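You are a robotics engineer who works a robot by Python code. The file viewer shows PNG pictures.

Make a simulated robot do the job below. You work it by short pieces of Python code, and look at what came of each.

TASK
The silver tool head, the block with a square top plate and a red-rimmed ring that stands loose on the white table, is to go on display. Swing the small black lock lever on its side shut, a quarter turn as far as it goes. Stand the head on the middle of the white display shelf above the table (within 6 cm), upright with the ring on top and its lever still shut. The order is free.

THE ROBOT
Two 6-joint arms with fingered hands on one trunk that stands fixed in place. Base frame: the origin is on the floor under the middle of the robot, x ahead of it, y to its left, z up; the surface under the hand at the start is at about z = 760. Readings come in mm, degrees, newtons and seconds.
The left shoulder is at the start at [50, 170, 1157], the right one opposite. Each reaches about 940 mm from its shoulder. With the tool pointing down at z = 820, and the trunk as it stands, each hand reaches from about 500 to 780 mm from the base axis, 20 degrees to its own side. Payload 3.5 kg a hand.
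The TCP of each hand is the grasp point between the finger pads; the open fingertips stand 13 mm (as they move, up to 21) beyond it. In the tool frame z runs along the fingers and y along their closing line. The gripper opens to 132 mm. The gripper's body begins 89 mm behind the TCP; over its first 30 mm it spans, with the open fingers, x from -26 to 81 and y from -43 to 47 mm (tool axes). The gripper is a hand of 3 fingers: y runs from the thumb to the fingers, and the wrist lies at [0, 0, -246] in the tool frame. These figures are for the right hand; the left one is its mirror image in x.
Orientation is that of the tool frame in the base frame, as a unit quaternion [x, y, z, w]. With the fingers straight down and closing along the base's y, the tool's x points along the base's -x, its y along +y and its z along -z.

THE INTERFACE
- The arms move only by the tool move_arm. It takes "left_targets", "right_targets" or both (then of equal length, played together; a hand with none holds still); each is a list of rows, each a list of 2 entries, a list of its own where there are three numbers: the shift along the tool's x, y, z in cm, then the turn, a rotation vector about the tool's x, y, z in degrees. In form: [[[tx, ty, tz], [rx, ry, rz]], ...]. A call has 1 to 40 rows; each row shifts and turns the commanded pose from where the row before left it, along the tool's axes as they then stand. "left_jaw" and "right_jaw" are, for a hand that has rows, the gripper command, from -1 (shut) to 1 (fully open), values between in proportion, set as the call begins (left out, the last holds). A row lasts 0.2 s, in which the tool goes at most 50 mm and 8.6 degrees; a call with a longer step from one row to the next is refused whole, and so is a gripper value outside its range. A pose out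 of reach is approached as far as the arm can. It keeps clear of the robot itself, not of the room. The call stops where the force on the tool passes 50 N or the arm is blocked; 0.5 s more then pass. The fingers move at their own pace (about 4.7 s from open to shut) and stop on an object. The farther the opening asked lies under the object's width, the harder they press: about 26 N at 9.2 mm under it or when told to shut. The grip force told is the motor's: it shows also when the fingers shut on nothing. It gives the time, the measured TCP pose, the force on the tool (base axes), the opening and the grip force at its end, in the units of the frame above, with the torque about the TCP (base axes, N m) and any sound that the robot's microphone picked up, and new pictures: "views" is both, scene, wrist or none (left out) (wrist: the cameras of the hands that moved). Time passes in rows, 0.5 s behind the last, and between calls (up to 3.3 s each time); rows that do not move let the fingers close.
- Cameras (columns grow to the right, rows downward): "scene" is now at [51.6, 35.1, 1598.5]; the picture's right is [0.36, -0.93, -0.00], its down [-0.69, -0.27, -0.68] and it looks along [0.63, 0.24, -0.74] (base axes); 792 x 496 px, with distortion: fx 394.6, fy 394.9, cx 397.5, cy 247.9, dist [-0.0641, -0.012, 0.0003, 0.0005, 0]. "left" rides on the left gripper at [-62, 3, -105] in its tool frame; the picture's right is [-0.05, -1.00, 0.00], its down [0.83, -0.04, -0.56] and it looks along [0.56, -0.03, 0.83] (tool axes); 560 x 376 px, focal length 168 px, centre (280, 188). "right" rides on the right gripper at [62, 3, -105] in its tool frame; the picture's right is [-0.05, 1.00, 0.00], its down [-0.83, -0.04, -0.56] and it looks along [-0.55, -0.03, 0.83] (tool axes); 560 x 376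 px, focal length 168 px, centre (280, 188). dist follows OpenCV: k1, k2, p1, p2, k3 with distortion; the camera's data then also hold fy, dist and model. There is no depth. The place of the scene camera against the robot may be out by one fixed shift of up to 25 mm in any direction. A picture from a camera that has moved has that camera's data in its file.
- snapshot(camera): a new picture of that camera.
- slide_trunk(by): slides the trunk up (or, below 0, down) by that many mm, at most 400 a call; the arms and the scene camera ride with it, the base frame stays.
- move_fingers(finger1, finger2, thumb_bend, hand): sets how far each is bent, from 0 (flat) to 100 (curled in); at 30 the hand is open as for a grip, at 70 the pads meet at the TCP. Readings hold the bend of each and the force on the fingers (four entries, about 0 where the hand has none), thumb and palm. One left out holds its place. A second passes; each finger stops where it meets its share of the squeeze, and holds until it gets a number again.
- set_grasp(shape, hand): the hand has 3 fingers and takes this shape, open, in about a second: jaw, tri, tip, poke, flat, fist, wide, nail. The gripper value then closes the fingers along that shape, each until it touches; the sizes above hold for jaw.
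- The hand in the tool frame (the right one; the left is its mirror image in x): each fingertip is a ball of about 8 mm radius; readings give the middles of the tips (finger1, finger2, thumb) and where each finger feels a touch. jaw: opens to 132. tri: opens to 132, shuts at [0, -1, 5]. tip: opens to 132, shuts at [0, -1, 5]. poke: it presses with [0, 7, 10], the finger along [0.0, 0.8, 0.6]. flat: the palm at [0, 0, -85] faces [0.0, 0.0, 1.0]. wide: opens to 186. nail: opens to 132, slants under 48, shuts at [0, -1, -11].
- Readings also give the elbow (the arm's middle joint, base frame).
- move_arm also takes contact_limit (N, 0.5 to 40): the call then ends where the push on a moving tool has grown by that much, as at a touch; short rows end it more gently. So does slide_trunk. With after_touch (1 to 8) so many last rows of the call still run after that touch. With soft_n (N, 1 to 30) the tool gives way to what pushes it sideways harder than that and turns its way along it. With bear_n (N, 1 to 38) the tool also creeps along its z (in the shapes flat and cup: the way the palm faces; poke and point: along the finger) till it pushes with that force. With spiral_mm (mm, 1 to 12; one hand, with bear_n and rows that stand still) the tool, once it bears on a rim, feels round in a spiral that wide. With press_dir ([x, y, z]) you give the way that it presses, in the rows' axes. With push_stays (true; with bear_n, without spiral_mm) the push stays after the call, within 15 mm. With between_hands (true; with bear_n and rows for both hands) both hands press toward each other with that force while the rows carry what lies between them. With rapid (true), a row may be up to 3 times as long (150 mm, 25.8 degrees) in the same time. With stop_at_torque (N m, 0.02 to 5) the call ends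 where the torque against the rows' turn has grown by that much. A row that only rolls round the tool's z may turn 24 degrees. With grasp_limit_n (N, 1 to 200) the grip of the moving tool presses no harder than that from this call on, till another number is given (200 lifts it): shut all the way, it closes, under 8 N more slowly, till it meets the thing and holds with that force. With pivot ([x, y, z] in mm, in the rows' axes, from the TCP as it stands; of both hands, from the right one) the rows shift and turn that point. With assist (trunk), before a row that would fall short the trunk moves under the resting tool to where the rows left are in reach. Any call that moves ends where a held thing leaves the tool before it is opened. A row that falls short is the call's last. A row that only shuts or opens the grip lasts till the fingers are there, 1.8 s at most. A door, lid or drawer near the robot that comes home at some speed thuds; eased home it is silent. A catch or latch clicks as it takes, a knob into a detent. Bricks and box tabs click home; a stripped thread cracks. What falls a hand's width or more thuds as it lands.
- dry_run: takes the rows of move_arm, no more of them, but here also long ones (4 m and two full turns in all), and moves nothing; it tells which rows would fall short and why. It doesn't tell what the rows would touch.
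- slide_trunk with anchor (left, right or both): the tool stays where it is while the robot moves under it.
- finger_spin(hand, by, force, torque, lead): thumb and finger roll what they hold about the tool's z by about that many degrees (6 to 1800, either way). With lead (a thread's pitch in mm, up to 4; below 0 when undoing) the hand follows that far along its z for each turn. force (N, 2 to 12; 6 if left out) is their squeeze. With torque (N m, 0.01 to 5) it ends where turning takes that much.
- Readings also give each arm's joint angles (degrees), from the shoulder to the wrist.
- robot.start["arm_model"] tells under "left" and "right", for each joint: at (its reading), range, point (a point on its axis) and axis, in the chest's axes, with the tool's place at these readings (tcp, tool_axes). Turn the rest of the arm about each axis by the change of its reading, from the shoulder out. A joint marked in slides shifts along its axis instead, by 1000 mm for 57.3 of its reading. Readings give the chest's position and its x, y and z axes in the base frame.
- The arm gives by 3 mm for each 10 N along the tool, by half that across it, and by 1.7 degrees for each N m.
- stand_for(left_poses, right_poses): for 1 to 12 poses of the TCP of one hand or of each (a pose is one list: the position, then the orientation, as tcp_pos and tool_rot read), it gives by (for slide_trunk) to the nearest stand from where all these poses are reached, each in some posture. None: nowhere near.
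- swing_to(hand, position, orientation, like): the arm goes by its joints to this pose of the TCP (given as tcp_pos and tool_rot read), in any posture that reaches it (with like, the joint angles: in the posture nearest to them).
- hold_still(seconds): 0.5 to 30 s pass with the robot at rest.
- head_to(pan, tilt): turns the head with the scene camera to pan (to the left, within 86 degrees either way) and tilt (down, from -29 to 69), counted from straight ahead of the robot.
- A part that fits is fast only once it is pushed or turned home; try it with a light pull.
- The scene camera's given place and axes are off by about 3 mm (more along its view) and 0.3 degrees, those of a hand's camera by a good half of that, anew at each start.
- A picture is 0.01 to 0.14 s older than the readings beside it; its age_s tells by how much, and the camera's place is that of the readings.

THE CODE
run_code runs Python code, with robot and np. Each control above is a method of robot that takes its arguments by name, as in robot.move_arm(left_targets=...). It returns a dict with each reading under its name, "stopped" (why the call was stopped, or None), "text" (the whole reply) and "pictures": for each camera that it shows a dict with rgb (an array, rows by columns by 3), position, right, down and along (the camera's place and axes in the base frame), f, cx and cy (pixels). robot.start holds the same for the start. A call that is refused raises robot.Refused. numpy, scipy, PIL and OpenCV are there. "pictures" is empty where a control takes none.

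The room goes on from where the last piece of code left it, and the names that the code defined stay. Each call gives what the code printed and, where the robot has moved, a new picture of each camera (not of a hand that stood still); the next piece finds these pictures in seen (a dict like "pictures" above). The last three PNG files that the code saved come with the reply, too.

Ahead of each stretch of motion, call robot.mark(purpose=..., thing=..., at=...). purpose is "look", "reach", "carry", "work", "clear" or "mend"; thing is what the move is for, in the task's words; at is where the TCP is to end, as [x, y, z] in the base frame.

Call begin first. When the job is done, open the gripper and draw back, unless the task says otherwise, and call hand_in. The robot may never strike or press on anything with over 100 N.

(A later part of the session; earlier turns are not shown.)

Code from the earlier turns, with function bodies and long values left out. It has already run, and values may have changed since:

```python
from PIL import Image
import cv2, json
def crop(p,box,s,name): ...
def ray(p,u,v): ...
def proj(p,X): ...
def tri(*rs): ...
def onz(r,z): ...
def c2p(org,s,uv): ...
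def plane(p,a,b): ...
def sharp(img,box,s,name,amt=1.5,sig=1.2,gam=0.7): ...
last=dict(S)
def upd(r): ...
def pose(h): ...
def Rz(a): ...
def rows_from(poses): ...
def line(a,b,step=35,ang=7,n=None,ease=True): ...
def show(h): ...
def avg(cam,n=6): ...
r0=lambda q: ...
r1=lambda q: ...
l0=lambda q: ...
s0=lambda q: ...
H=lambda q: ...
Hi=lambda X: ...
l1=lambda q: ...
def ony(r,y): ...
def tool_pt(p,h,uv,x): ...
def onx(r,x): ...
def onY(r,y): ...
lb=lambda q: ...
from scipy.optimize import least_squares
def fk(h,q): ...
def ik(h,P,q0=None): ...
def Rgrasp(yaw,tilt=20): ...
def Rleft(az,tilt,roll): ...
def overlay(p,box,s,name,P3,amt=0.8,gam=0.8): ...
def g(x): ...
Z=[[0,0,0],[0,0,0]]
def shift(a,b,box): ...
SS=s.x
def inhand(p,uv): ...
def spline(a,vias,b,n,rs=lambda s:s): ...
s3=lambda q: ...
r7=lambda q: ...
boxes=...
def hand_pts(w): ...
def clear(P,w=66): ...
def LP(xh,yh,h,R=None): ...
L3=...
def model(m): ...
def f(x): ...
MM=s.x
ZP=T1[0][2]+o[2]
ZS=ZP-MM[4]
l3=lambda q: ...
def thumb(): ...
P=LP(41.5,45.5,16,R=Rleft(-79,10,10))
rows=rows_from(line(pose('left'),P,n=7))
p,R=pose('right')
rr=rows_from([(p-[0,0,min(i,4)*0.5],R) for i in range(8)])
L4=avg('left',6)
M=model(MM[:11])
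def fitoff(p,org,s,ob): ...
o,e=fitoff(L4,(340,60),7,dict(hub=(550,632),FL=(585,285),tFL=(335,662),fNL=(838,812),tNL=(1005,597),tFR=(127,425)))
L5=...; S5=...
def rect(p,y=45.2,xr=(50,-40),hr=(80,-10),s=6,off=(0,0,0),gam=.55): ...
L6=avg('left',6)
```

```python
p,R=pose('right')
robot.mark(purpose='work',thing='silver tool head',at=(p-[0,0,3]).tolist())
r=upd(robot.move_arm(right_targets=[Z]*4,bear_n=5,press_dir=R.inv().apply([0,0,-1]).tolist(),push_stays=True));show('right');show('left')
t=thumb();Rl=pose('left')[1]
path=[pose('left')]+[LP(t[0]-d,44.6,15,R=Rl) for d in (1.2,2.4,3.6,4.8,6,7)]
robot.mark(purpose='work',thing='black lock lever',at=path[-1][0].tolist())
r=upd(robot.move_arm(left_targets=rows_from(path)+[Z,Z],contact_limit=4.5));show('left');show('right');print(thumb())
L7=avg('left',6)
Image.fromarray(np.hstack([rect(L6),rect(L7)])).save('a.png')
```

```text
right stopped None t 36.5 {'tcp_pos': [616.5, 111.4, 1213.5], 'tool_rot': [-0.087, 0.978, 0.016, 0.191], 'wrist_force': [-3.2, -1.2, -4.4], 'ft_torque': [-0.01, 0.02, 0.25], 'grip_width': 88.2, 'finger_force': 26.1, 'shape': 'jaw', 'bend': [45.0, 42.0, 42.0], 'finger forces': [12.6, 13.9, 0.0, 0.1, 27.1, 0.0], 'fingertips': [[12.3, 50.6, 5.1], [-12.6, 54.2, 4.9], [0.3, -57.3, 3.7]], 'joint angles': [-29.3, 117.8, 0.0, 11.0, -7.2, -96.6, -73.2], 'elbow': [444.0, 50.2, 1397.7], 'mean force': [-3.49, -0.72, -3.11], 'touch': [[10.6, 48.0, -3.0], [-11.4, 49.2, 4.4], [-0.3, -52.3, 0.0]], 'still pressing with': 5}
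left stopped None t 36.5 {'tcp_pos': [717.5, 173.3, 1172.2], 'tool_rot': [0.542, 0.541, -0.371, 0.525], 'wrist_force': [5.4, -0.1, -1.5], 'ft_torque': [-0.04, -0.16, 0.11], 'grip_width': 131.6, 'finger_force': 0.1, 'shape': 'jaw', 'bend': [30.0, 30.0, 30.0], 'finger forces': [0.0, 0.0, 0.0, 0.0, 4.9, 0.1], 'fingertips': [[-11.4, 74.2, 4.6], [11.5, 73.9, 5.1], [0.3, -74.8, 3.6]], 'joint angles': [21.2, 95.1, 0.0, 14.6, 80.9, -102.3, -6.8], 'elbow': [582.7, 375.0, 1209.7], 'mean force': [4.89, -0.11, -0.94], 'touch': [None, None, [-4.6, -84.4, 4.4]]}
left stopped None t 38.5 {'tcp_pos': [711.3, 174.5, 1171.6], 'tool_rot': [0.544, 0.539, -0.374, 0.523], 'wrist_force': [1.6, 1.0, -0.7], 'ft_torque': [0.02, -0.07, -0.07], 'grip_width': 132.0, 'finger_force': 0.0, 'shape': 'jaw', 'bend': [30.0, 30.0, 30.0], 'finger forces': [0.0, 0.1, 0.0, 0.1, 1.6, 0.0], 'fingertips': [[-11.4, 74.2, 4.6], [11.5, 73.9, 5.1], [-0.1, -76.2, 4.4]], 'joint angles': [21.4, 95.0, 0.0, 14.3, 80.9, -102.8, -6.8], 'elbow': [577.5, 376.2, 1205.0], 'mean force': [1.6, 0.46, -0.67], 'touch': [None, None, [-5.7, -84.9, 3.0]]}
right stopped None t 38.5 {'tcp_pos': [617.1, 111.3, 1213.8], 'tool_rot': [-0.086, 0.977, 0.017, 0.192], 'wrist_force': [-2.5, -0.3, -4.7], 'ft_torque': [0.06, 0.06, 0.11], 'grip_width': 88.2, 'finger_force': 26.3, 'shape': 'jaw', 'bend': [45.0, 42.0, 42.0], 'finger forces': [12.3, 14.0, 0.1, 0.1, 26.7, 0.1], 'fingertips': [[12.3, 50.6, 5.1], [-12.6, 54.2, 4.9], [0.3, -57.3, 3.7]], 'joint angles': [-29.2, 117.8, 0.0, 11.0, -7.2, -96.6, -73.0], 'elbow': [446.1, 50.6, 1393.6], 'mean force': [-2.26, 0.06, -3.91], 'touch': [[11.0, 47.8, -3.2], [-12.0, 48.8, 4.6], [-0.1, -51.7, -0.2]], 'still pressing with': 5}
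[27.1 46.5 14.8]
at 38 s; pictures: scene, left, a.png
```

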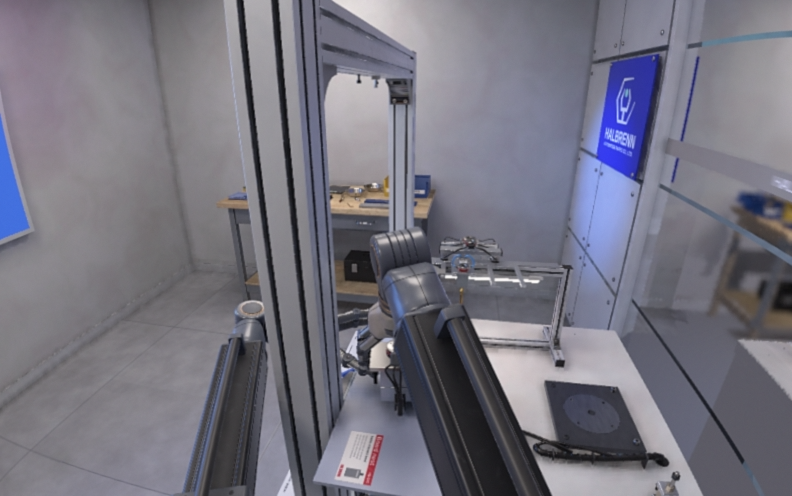

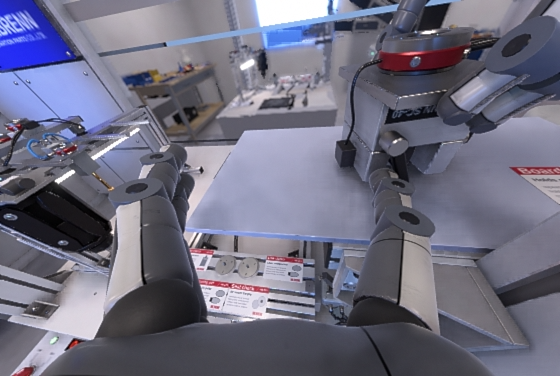

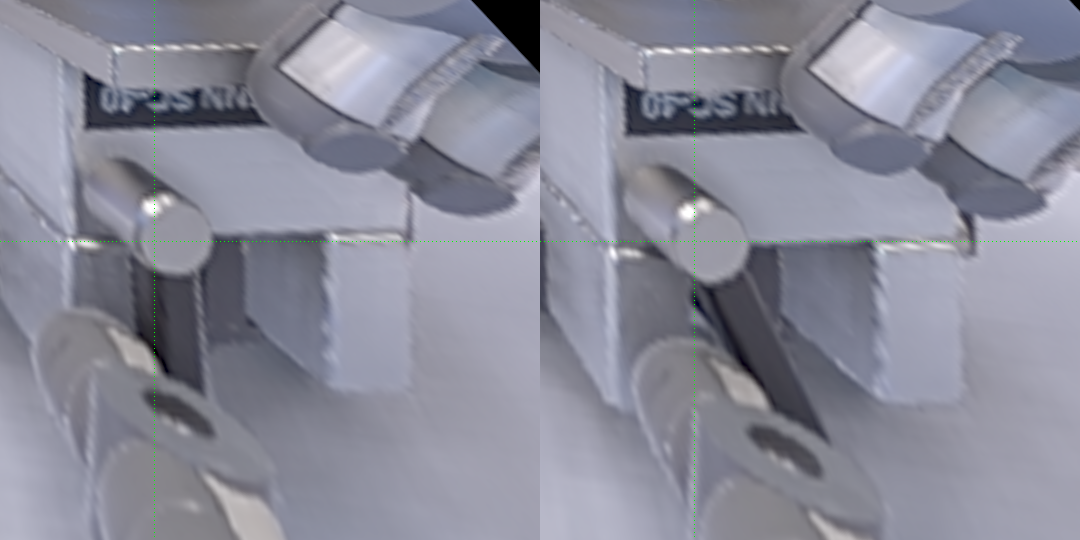

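```python
way=[(24,15),(20,15),(16,15),(12,15.3),(8,16),(4,17.2),(0.5,18.8),(-2.5,21),(-4.7,23.3),(-6,25.5),(-6.6,27),(-7,28.3),(-7.2,29.5),(-7.3,30.7),(-7.4,32),(-7.4,33)]
path=[pose('left')]+[LP(x,44.8,h,R=Rleft(-81.5-5.5*min(1,(i+1)/10),10,10)) for i,(x,h) in enumerate(way)]
print([clear(P,75) for P in path[2::4]],clear(path[-1],75),ik('left',path[-1]))
robot.mark(purpose='work',thing='black lock lever',at=path[-4][0].tolist())
r=upd(robot.move_arm(left_targets=rows_from(path),contact_limit=5));print(r['text']);print(thumb())
L8=avg('left',6)
Image.fromarray(np.hstack([rect(L7),rect(L8)])).save('a.png')
sharp(L8['rgb'],(290,60,490,240),6,'b.png',amt=0,gam=.65)
```

```text
[{'post': 33, 'bracket': 24, 'shelf': 7}, {'post': 21, 'bracket': 27, 'shelf': 10}, {'post': 16, 'bracket': 36, 'shelf': 18}, {'post': 15, 'bracket': 40, 'shelf': 23}] {'post': 15, 'bracket': 42, 'shelf': 25} [  20.4   96.6    0.    13.7   81.6 -108.3   -6.3]
clock: 42.5
left_tcp_pos: [676.7, 158.6, 1189.0]
left_tool_rot: [0.577, 0.502, -0.396, 0.508]
left_wrist_force: [0.1, 0.7, -3.1]
left_ft_torque: [0.0, -0.25, -0.02]
left_grip_width: 131.9
left_finger_force: 0.1
left_shape: jaw
left_bend: [30.0, 30.0, 30.0]
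left_finger forces: [0.0, 0.0, 0.0, 0.1, 3.0, 0.0]
left_fingertips: [[-11.4, 74.2, 4.6], [11.5, 73.9, 5.1], [-0.1, -74.5, 3.5]]
left_touch: [-, -, [-7.5, -72.9, 0.8]]
left_joint angles: [20.6, 96.6, 0.0, 13.6, 81.8, -108.3, -7.4]
left_elbow: [568.0, 362.3, 1222.4]
right_tcp_pos: [616.1, 111.5, 1213.1]
right_tool_rot: [-0.084, 0.978, 0.018, 0.191]
right_wrist_force: [-0.7, -1.2, -3.5]
right_still pressing with: 5
right_ft_torque: [0.14, 0.02, -0.02]
right_grip_width: 88.3
right_finger_force: 26.2
right_shape: jaw
right_bend: [45.0, 42.0, 42.0]
right_finger forces: [11.9, 13.5, 0.1, 0.1, 27.1, 0.0]
right_fingertips: [[12.3, 50.6, 5.1], [-12.6, 54.2, 4.9], [0.3, -57.3, 3.7]]
right_touch: [[11.4, 47.7, -3.0], [-11.9, 48.5, 5.5], [-0.5, -52.4, -0.1]]
right_joint angles: [-29.2, 117.8, 0.0, 11.0, -7.1, -96.6, -72.9]
right_elbow: [446.1, 50.6, 1393.6]
left joints allow a turn about the tool's z of: [160.0, -170.0]
trunk travel left (down, up): [-642.0, 68.0]
chest position: [2.1, 1.5, 1156.9]
chest axes: [[1.0, 0.0, -0.0014], [0.0, 1.0, -0.0006], [0.0014, 0.0006, 1.0]]
head pan, tilt: [9.9, 21.9]
heard: click
stopped in row 16 (left hand): the force on the tool changed by as much as was asked; the commanded pose now lies on the row's line, as far along as the tool got
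[-7.3 45.5 30.9]
at 42 s; pictures: scene, left, a.png, b.png
```

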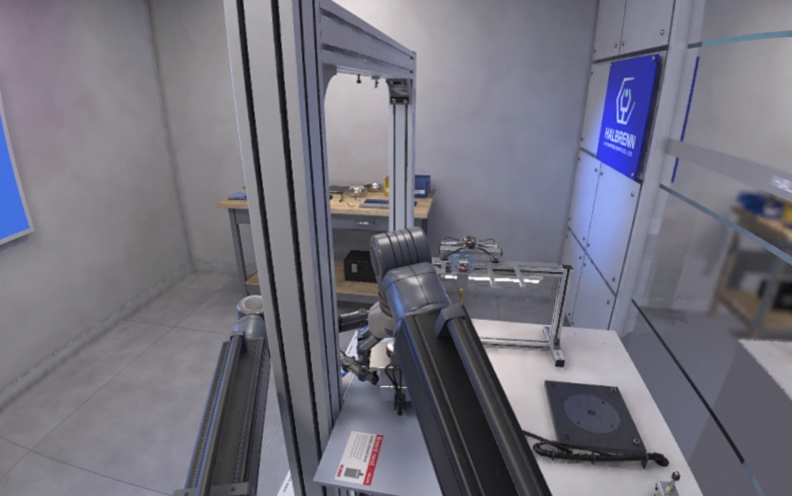

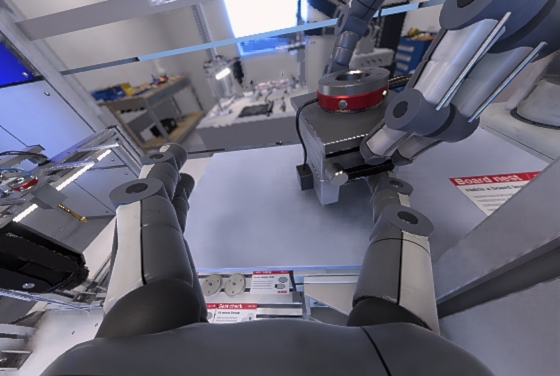

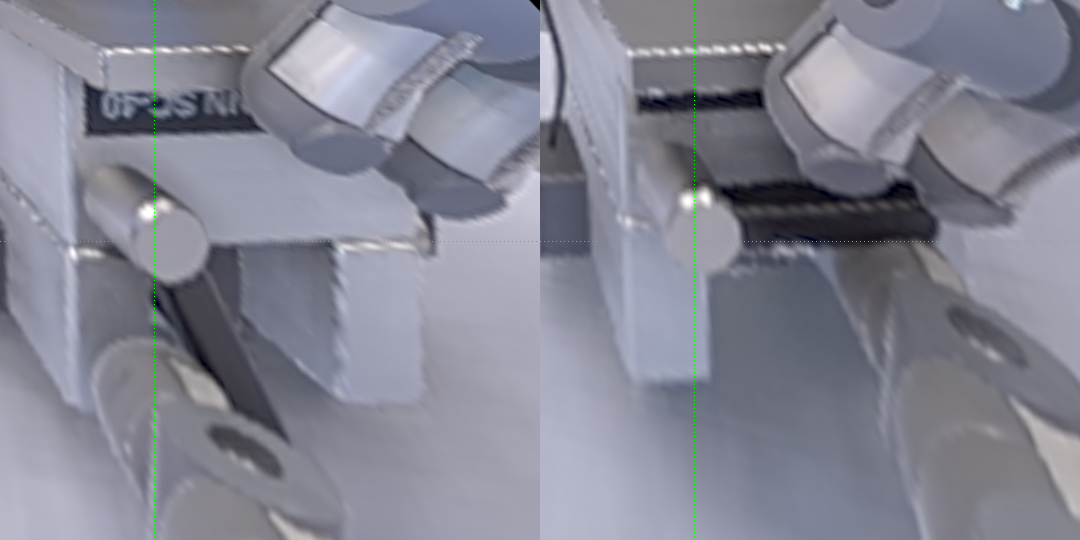

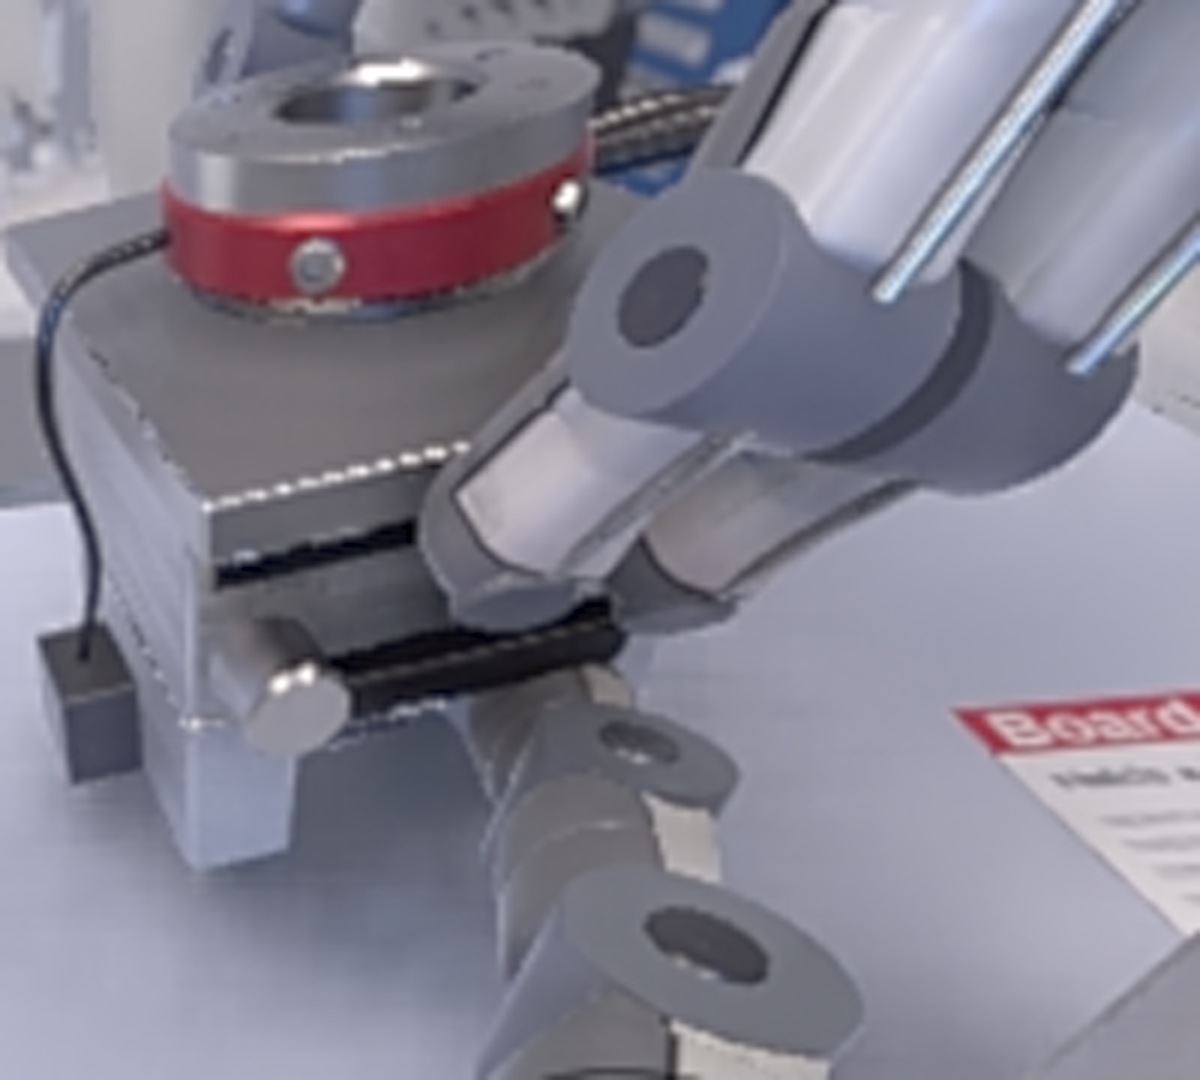

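```python
way=[(-7,47,28,-87),(-5,53,26,-86.5),(-1,63,26,-85.5),(6,76,28,-84),(14,90,32,-82.5),(21,103,37,-81),(26,113,41,-80.3),(28,118,43,-80)]
path=[pose('left')]+[LP(x,y,h,R=Rleft(a,10,10)) for x,y,h,a in way]
print([clear(P,75) for P in path],ik('left',path[-1]))
p,R=pose('right');rr=rows_from([(p-[0,0,np.clip(i-1,0,5)*0.6],R) for i in range(len(path))])
d=robot.dry_run(left_targets=rows_from(path),right_targets=rr)['text'];print(d)
if d.startswith('every'):
    robot.mark(purpose='clear',thing='black lock lever',at=path[-1][0].tolist())
    r=upd(robot.move_arm(left_targets=rows_from(path),right_targets=rr));print(r['text'])
    L9=avg('left',6)
    Image.fromarray(np.hstack([rect(L8),rect(L9)])).save('a.png')
```

```text
[{'post': 14, 'bracket': 40, 'shelf': 23}, {'post': 13, 'bracket': 37, 'shelf': 20}, {'post': 9, 'bracket': 33, 'shelf': 18}, {'post': 7, 'bracket': 31, 'shelf': 18}, {'post': 11, 'bracket': 33, 'shelf': 20}, {'post': 16, 'bracket': 36, 'shelf': 24}, {'post': 20, 'bracket': 41, 'shelf': 31}, {'post': 23, 'bracket': 45, 'shelf': 39}, {'post': 24, 'bracket': 47, 'shelf': 43}] [  27.3   97.2    0.    15.3   81.8 -108.2   -5.7]
every row is in reach
left fingertips at the last pose, as now bent (base frame): [[770.0, 248.0, 1223.0], [773.0, 252.0, 1200.0], [625.0, 230.0, 1188.0]]
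right fingertips at the last pose, as now bent (base frame): [[600.0, 160.0, 1199.0], [621.0, 167.0, 1208.0], [629.0, 56.0, 1204.0]]
clock: 45.2
left_tcp_pos: [697.7, 243.7, 1201.4]
left_tool_rot: [0.538, 0.547, -0.372, 0.522]
left_wrist_force: [-0.4, 0.0, 0.2]
left_ft_torque: [-0.02, -0.02, -0.02]
left_grip_width: 132.0
left_finger_force: 0.0
left_shape: jaw
left_bend: [30.0, 30.0, 30.0]
left_finger forces: [0.0, 0.0, 0.0, 0.0, 0.0, 0.0]
left_fingertips: [[-11.4, 74.2, 4.6], [11.5, 73.9, 5.1], [-0.1, -74.5, 3.5]]
left_joint angles: [27.2, 97.5, 0.0, 15.3, 81.6, -108.2, -4.5]
left_elbow: [567.3, 433.4, 1234.0]
right_tcp_pos: [614.4, 111.6, 1212.1]
right_tool_rot: [-0.085, 0.977, 0.014, 0.193]
right_wrist_force: [-3.3, -1.6, 0.2]
right_ft_torque: [-0.11, -0.04, -0.02]
right_grip_width: 88.3
right_finger_force: 26.1
right_shape: jaw
right_bend: [45.0, 42.0, 42.0]
right_finger forces: [12.2, 13.2, 0.0, 0.0, 27.2, 0.0]
right_fingertips: [[12.3, 50.6, 5.1], [-12.6, 54.2, 4.9], [0.3, -57.3, 3.7]]
right_touch: [[11.0, 48.1, -3.0], [-11.5, 47.8, 4.5], [-0.4, -51.9, 0.6]]
right_joint angles: [-29.4, 117.6, 0.0, 11.0, -7.6, -96.5, -72.7]
right_elbow: [444.7, 50.5, 1393.2]
left joints allow a turn about the tool's z of: [160.0, -170.0]
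right joints allow a turn about the tool's z of: [240.0, -100.0]
trunk travel left (down, up): [-642.0, 68.0]
chest position: [0.6, 0.0, 1156.6]
chest axes: [[1.0, 0.0, -0.0005], [0.0, 1.0, -0.0005], [0.0005, 0.0005, 1.0]]
head pan, tilt: [9.9, 21.9]
at 45 s; pictures: scene, left, a.png
```

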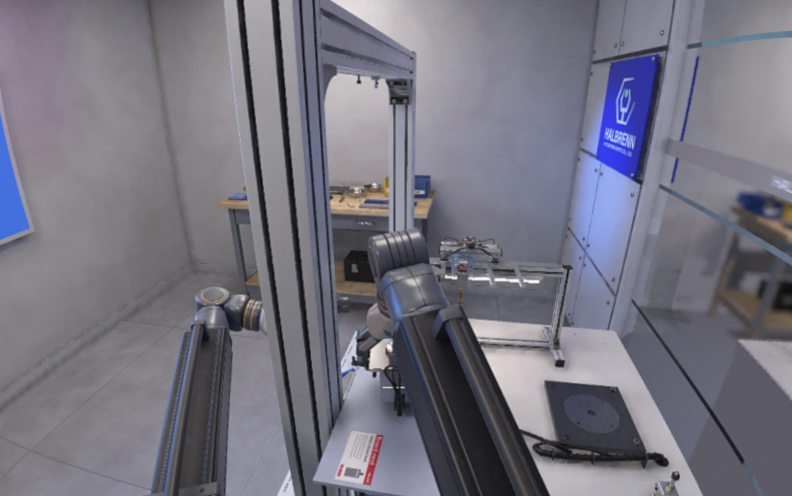

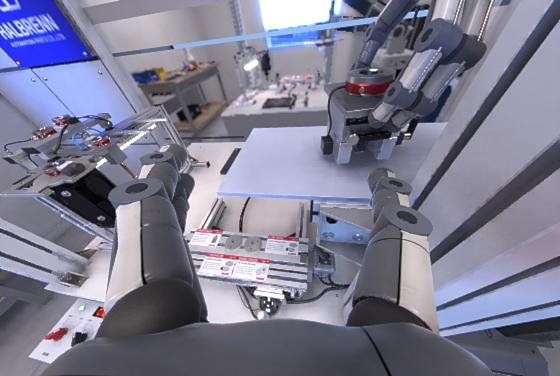

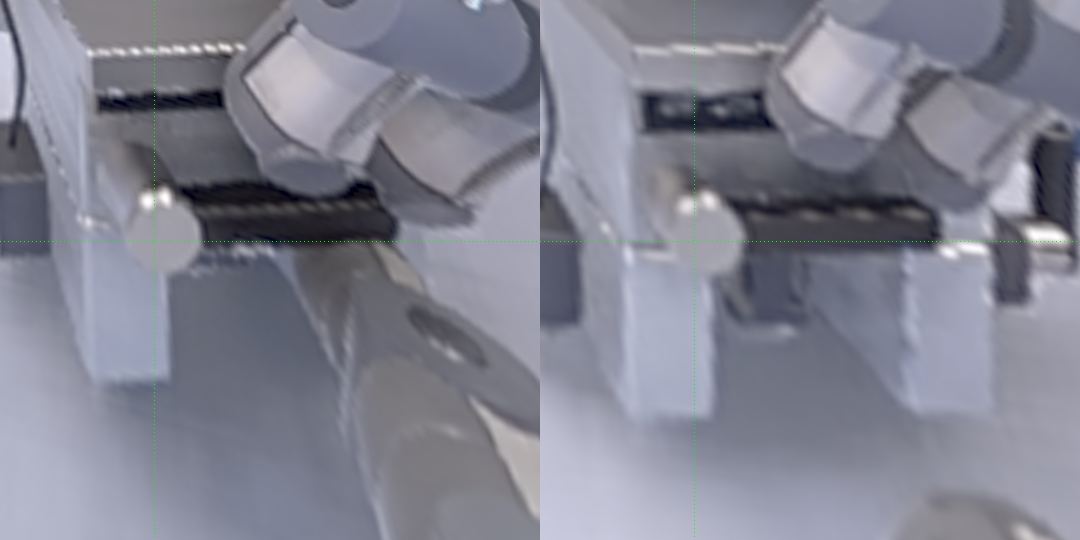

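```python
E=(np.array([615,-90,1290.]),Rgrasp(-8,22.5))
robot.mark(purpose='clear',thing='silver tool head',at=E[0].tolist())
r=upd(robot.move_arm(right_targets=[Z],right_jaw=0.85));show('right')
if last['right_grip_width']>110 and max(last['right_finger forces'])<0.6:
    p,R=pose('right')
    path=spline((p,R),[p+[-6,-1,32],p+[-13,-10,66],(602,50,1292)],E,12,rs=lambda s:np.clip((s-.25)/.75,0,1))
    for P in path: print(P[0],[Hi(P[0]+P[1].apply(t))-[0,0,ZP] for t in last['right_fingertips']])
    d=robot.dry_run(right_targets=rows_from(path))['text'];print(d)
    if d.startswith('every'):
        r=upd(robot.move_arm(right_targets=rows_from(path),right_jaw=1));print(r['text'])
L10=avg('left',6);Image.fromarray(np.hstack([rect(L9),rect(L10)])).save('a.png')
S6=avg('scene',6);S6['position']=S6['position']+SS;sharp(S6['rgb'],(300,320,480,496),6,'b.png',amt=.5,gam=.9)
sharp(L10['rgb'],(290,50,450,200),7,'c.png',amt=0,gam=.75)
```

```text
right stopped None t 47.4 {'tcp_pos': [615.5, 112.3, 1213.0], 'tool_rot': [-0.085, 0.977, 0.014, 0.193], 'wrist_force': [-0.6, 0.3, 0.3], 'ft_torque': [0.02, -0.02, 0.02], 'grip_width': 121.5, 'finger_force': 0.0, 'shape': 'jaw', 'bend': [33.0, 33.0, 34.0], 'finger forces': [0.0, 0.0, 0.1, 0.1, 0.0, 0.0], 'fingertips': [[12.4, 69.2, 3.9], [-11.5, 68.7, 5.1], [0.0, -70.1, 4.0]], 'joint angles': [-29.5, 117.8, 0.0, 11.0, -7.6, -96.6, -72.7], 'elbow': [445.5, 52.6, 1397.6], 'mean force': [-0.52, -0.01, -2.35], 'touch': [[11.0, 48.1, -3.0], [-11.5, 47.8, 4.5], [-0.4, -51.9, 0.6]], 'still pressing with': 5}
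[ 615.5  112.3 1213. ] [array([-12.8,  71.9, -11.9]), array([ 9.8, 71.5, -4. ]), array([ -1.2, -67.3,  -6.6])]
[ 614.2  112.2 1220.4] [array([-14.1,  72.1,  -4.6]), array([ 8.4, 71.6,  3.4]), array([ -2.5, -67.2,   0.8])]
[ 611.4  111.8 1235.4] [array([-17. ,  72.2,  10.5]), array([ 5.6, 71.7, 18.5]), array([ -5.3, -67.1,  15.9])]
[ 606.9  110.1 1257.8] [array([-21.7,  71.2,  32.8]), array([ 0.9, 70.8, 40.8]), array([-10. , -68. ,  38.2])]
[ 602.2  100.7 1280.7] [array([-27.3,  62.9,  55.8]), array([-4.8, 62.3, 63.8]), array([-16.9, -76.5,  61.2])]
[ 601.    74.6 1290.8] [array([-29.7,  37.7,  66. ]), array([-7.2, 36. , 74. ]), array([ -25.7, -102. ,   71.2])]
[ 602.6   39.7 1292.1] [array([-30.7,   3.3,  67.3]), array([-8.3,  0.6, 75.3]), array([ -33.6, -136.4,   72.4])]
[ 604.9    6.6 1292.1] [array([-30.6, -29.6,  67.3]), array([ -8.4, -33.5,  75.3]), array([ -40.3, -169. ,   72.3])]
[ 607.6  -22.9 1291.7] [array([-29.7, -59.3,  67. ]), array([ -7.7, -64.2,  75. ]), array([ -46. , -198.1,   71.9])]
[ 610.2  -48.2 1291.2] [array([-28.6, -84.9,  66.5]), array([ -6.8, -90.7,  74.5]), array([ -50.6, -222.9,   71.3])]
[ 612.5  -68.5 1290.6] [array([ -27.4, -105.6,   66. ]), array([  -5.8, -112.2,   74. ]), array([ -54.1, -242.8,   70.7])]
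[ 614.2  -82.9 1290.2] [array([ -26.5, -120.2,   65.6]), array([  -5.1, -127.3,   73.6]), array([ -56.6, -256.7,   70.3])]
[ 615.  -90. 1290.] [array([ -26.1, -127.5,   65.4]), array([  -4.8, -134.9,   73.5]), array([ -57.8, -263.6,   70.1])]
every row is in reach
right fingertips at the last pose, as now bent (base frame): [[618.0, -21.0, 1275.0], [640.0, -24.0, 1285.0], [609.0, -161.0, 1281.0]]
clock: 50.9
left_tcp_pos: [699.0, 243.2, 1200.2]
left_tool_rot: [0.538, 0.547, -0.373, 0.522]
left_wrist_force: [-0.2, 0.7, 0.2]
left_ft_torque: [-0.01, 0.01, -0.03]
left_grip_width: 132.0
left_finger_force: 0.1
left_shape: jaw
left_bend: [30.0, 30.0, 30.0]
left_finger forces: [0.0, 0.0, 0.0, 0.0, 0.0, 0.0]
left_fingertips: [[-11.4, 74.2, 4.6], [11.5, 73.9, 5.1], [-0.1, -74.5, 3.5]]
left_joint angles: [27.2, 97.5, 0.0, 15.3, 81.6, -108.2, -4.5]
left_elbow: [567.3, 433.4, 1234.0]
right_tcp_pos: [618.0, -89.1, 1284.0]
right_tool_rot: [0.066, 0.979, -0.012, 0.194]
right_wrist_force: [0.3, -0.2, 0.1]
right_ft_torque: [0.02, 0.0, 0.02]
right_grip_width: 132.0
right_finger_force: 0.1
right_shape: jaw
right_bend: [30.0, 30.0, 30.0]
right_finger forces: [0.0, 0.0, 0.0, 0.0, 0.1, 0.1]
right_fingertips: [[11.8, 73.3, 5.2], [-12.2, 74.0, 4.6], [-0.1, -75.3, 4.5]]
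right_joint angles: [-11.0, 126.5, 0.0, 10.2, -7.1, -104.9, -74.4]
right_elbow: [445.9, -92.8, 1455.2]
right joints allow a turn about the tool's z of: [240.0, -90.0]
trunk travel left (down, up): [-642.0, 68.0]
chest position: [1.1, -0.1, 1156.6]
chest axes: [[1.0, 0.0, -0.001], [0.0, 1.0, -0.0004], [0.001, 0.0004, 1.0]]
head pan, tilt: [9.9, 21.9]
at 51 s; pictures: scene, right, a.png, b.png, c.png
```

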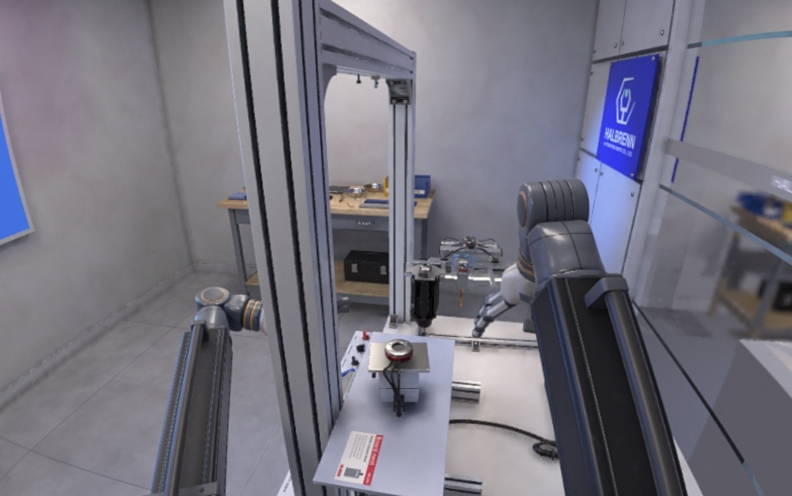

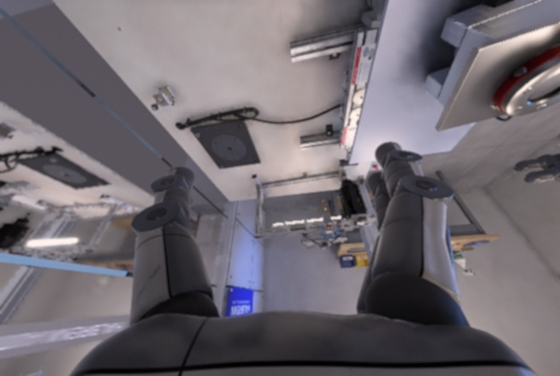

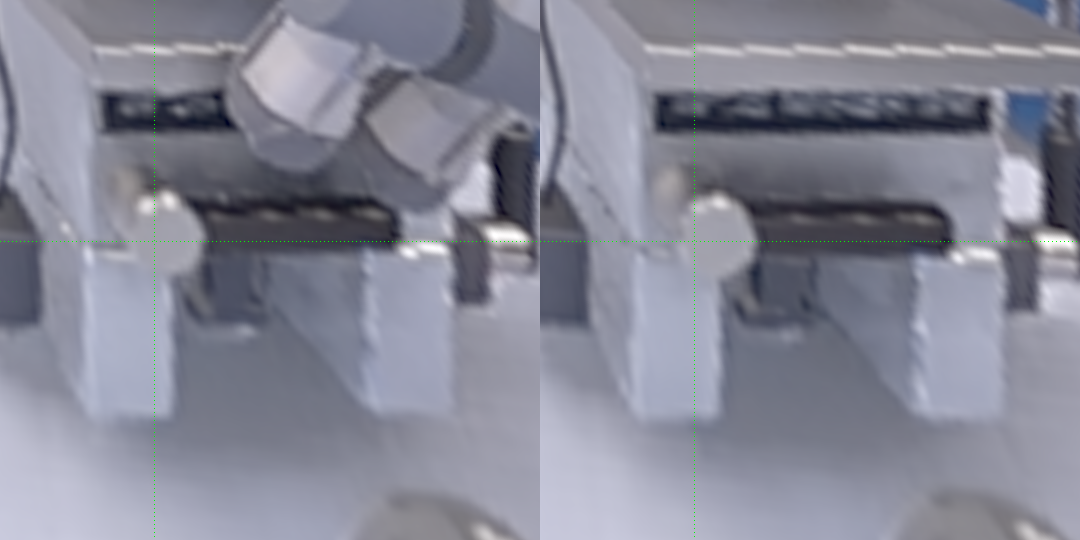

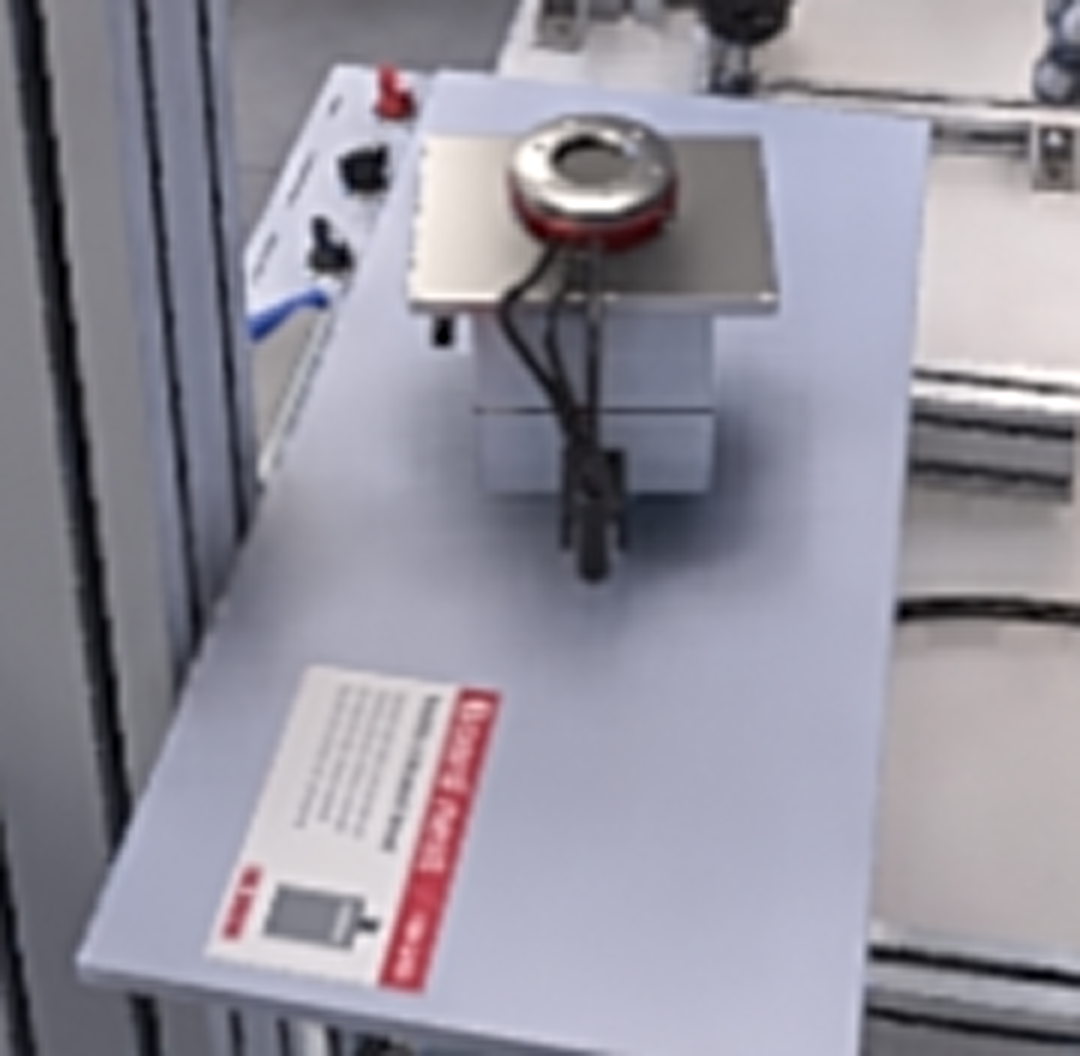

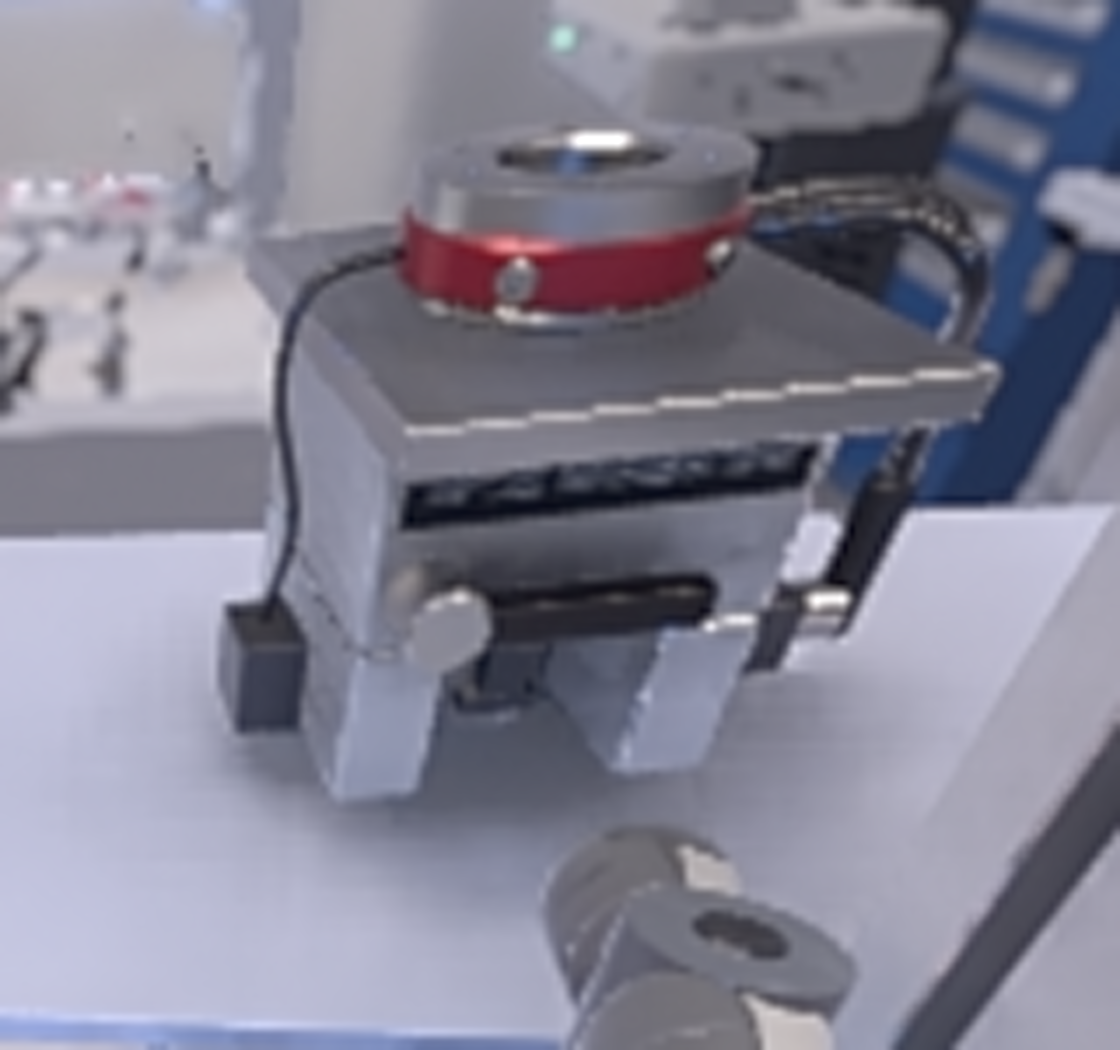

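```python
E=(np.array([700,318,1212.]),Rleft(-70,10,10))
path=line(pose('left'),E,n=5);cl=min(min(clear(P,75).values()) for P in path);print(cl,ik('left',E))
d=robot.dry_run(left_targets=rows_from(path))['text'];print(d)
if d.startswith('every') and cl>15:
    robot.mark(purpose='clear',thing='black lock lever',at=E[0].tolist())
    r=upd(robot.move_arm(left_targets=rows_from(path)));print(r['stopped'],r['left_wrist_force'],thumb())
s6=lambda q: ray(S6,*c2p((300,320),6,q))
NL,FL,FR=[onz(s6(q),1141) for q in [(76,962),(432,72),(932,120)]]
pc=np.mean([onz(s6(q),1215.5) for q in [(410,297),(780,297),(424,137),(760,137)]],0)
print(NL,FL,FR,'shelf middle',(NL+FR)/2,'head',pc,'off',np.linalg.norm((pc-(NL+FR)/2)[:2]))
L11=avg('left',6);Image.fromarray(np.hstack([rect(L10),rect(L11)])).save('a.png')
```

```text
25 [  33.6   98.1    0.    15.3   81.7 -104.7   -4.1]
every row is in reach
left fingertips at the last pose, as now bent (base frame): [[768.0, 335.0, 1237.0], [771.0, 340.0, 1213.0], [630.0, 292.0, 1199.0]]
None [-0.2, 0.4, 0.1] [ 43.3 176.3  55.7]
[ 421.1  197.9 1141. ] [ 788.   200.5 1141. ] [ 789.1   19.  1141. ] shelf middle [ 605.1  108.4 1141. ] head [ 619.9  111.7 1215.5] off 15.16909610490323
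at 52 s; pictures: scene, left, a.png
```

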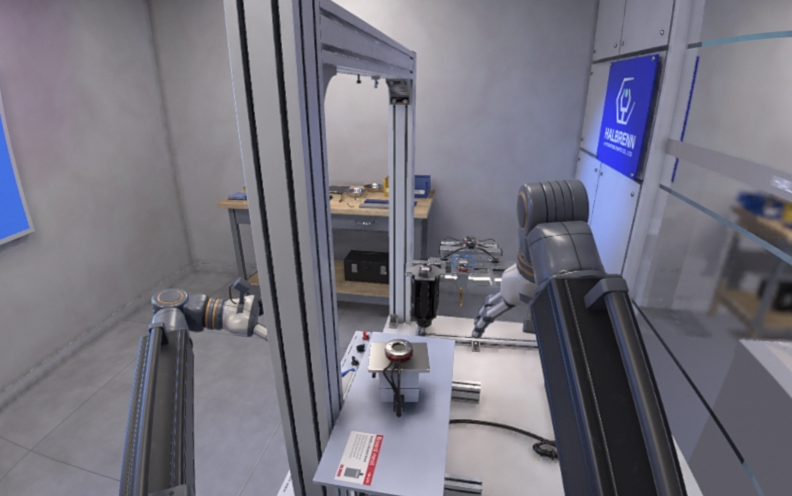

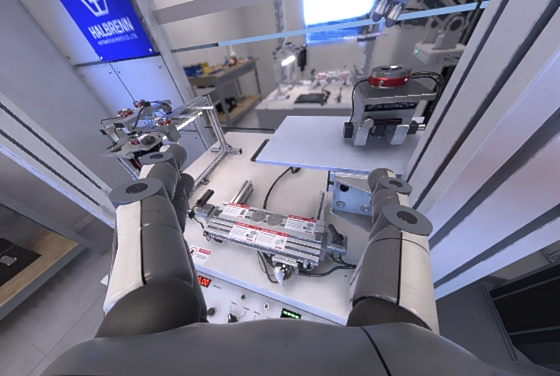

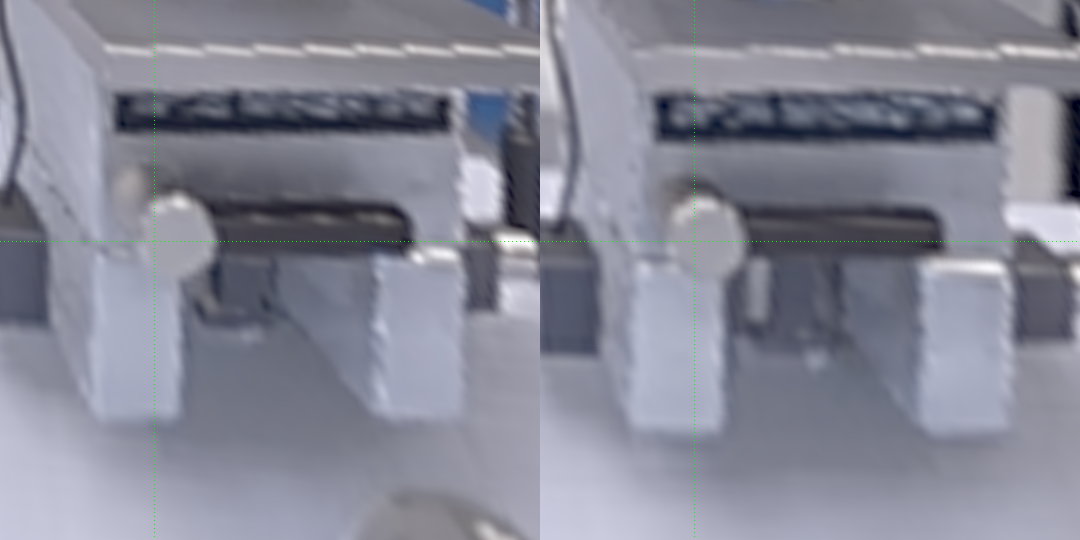

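Request:
hand_in()

```text
Handed in.
```

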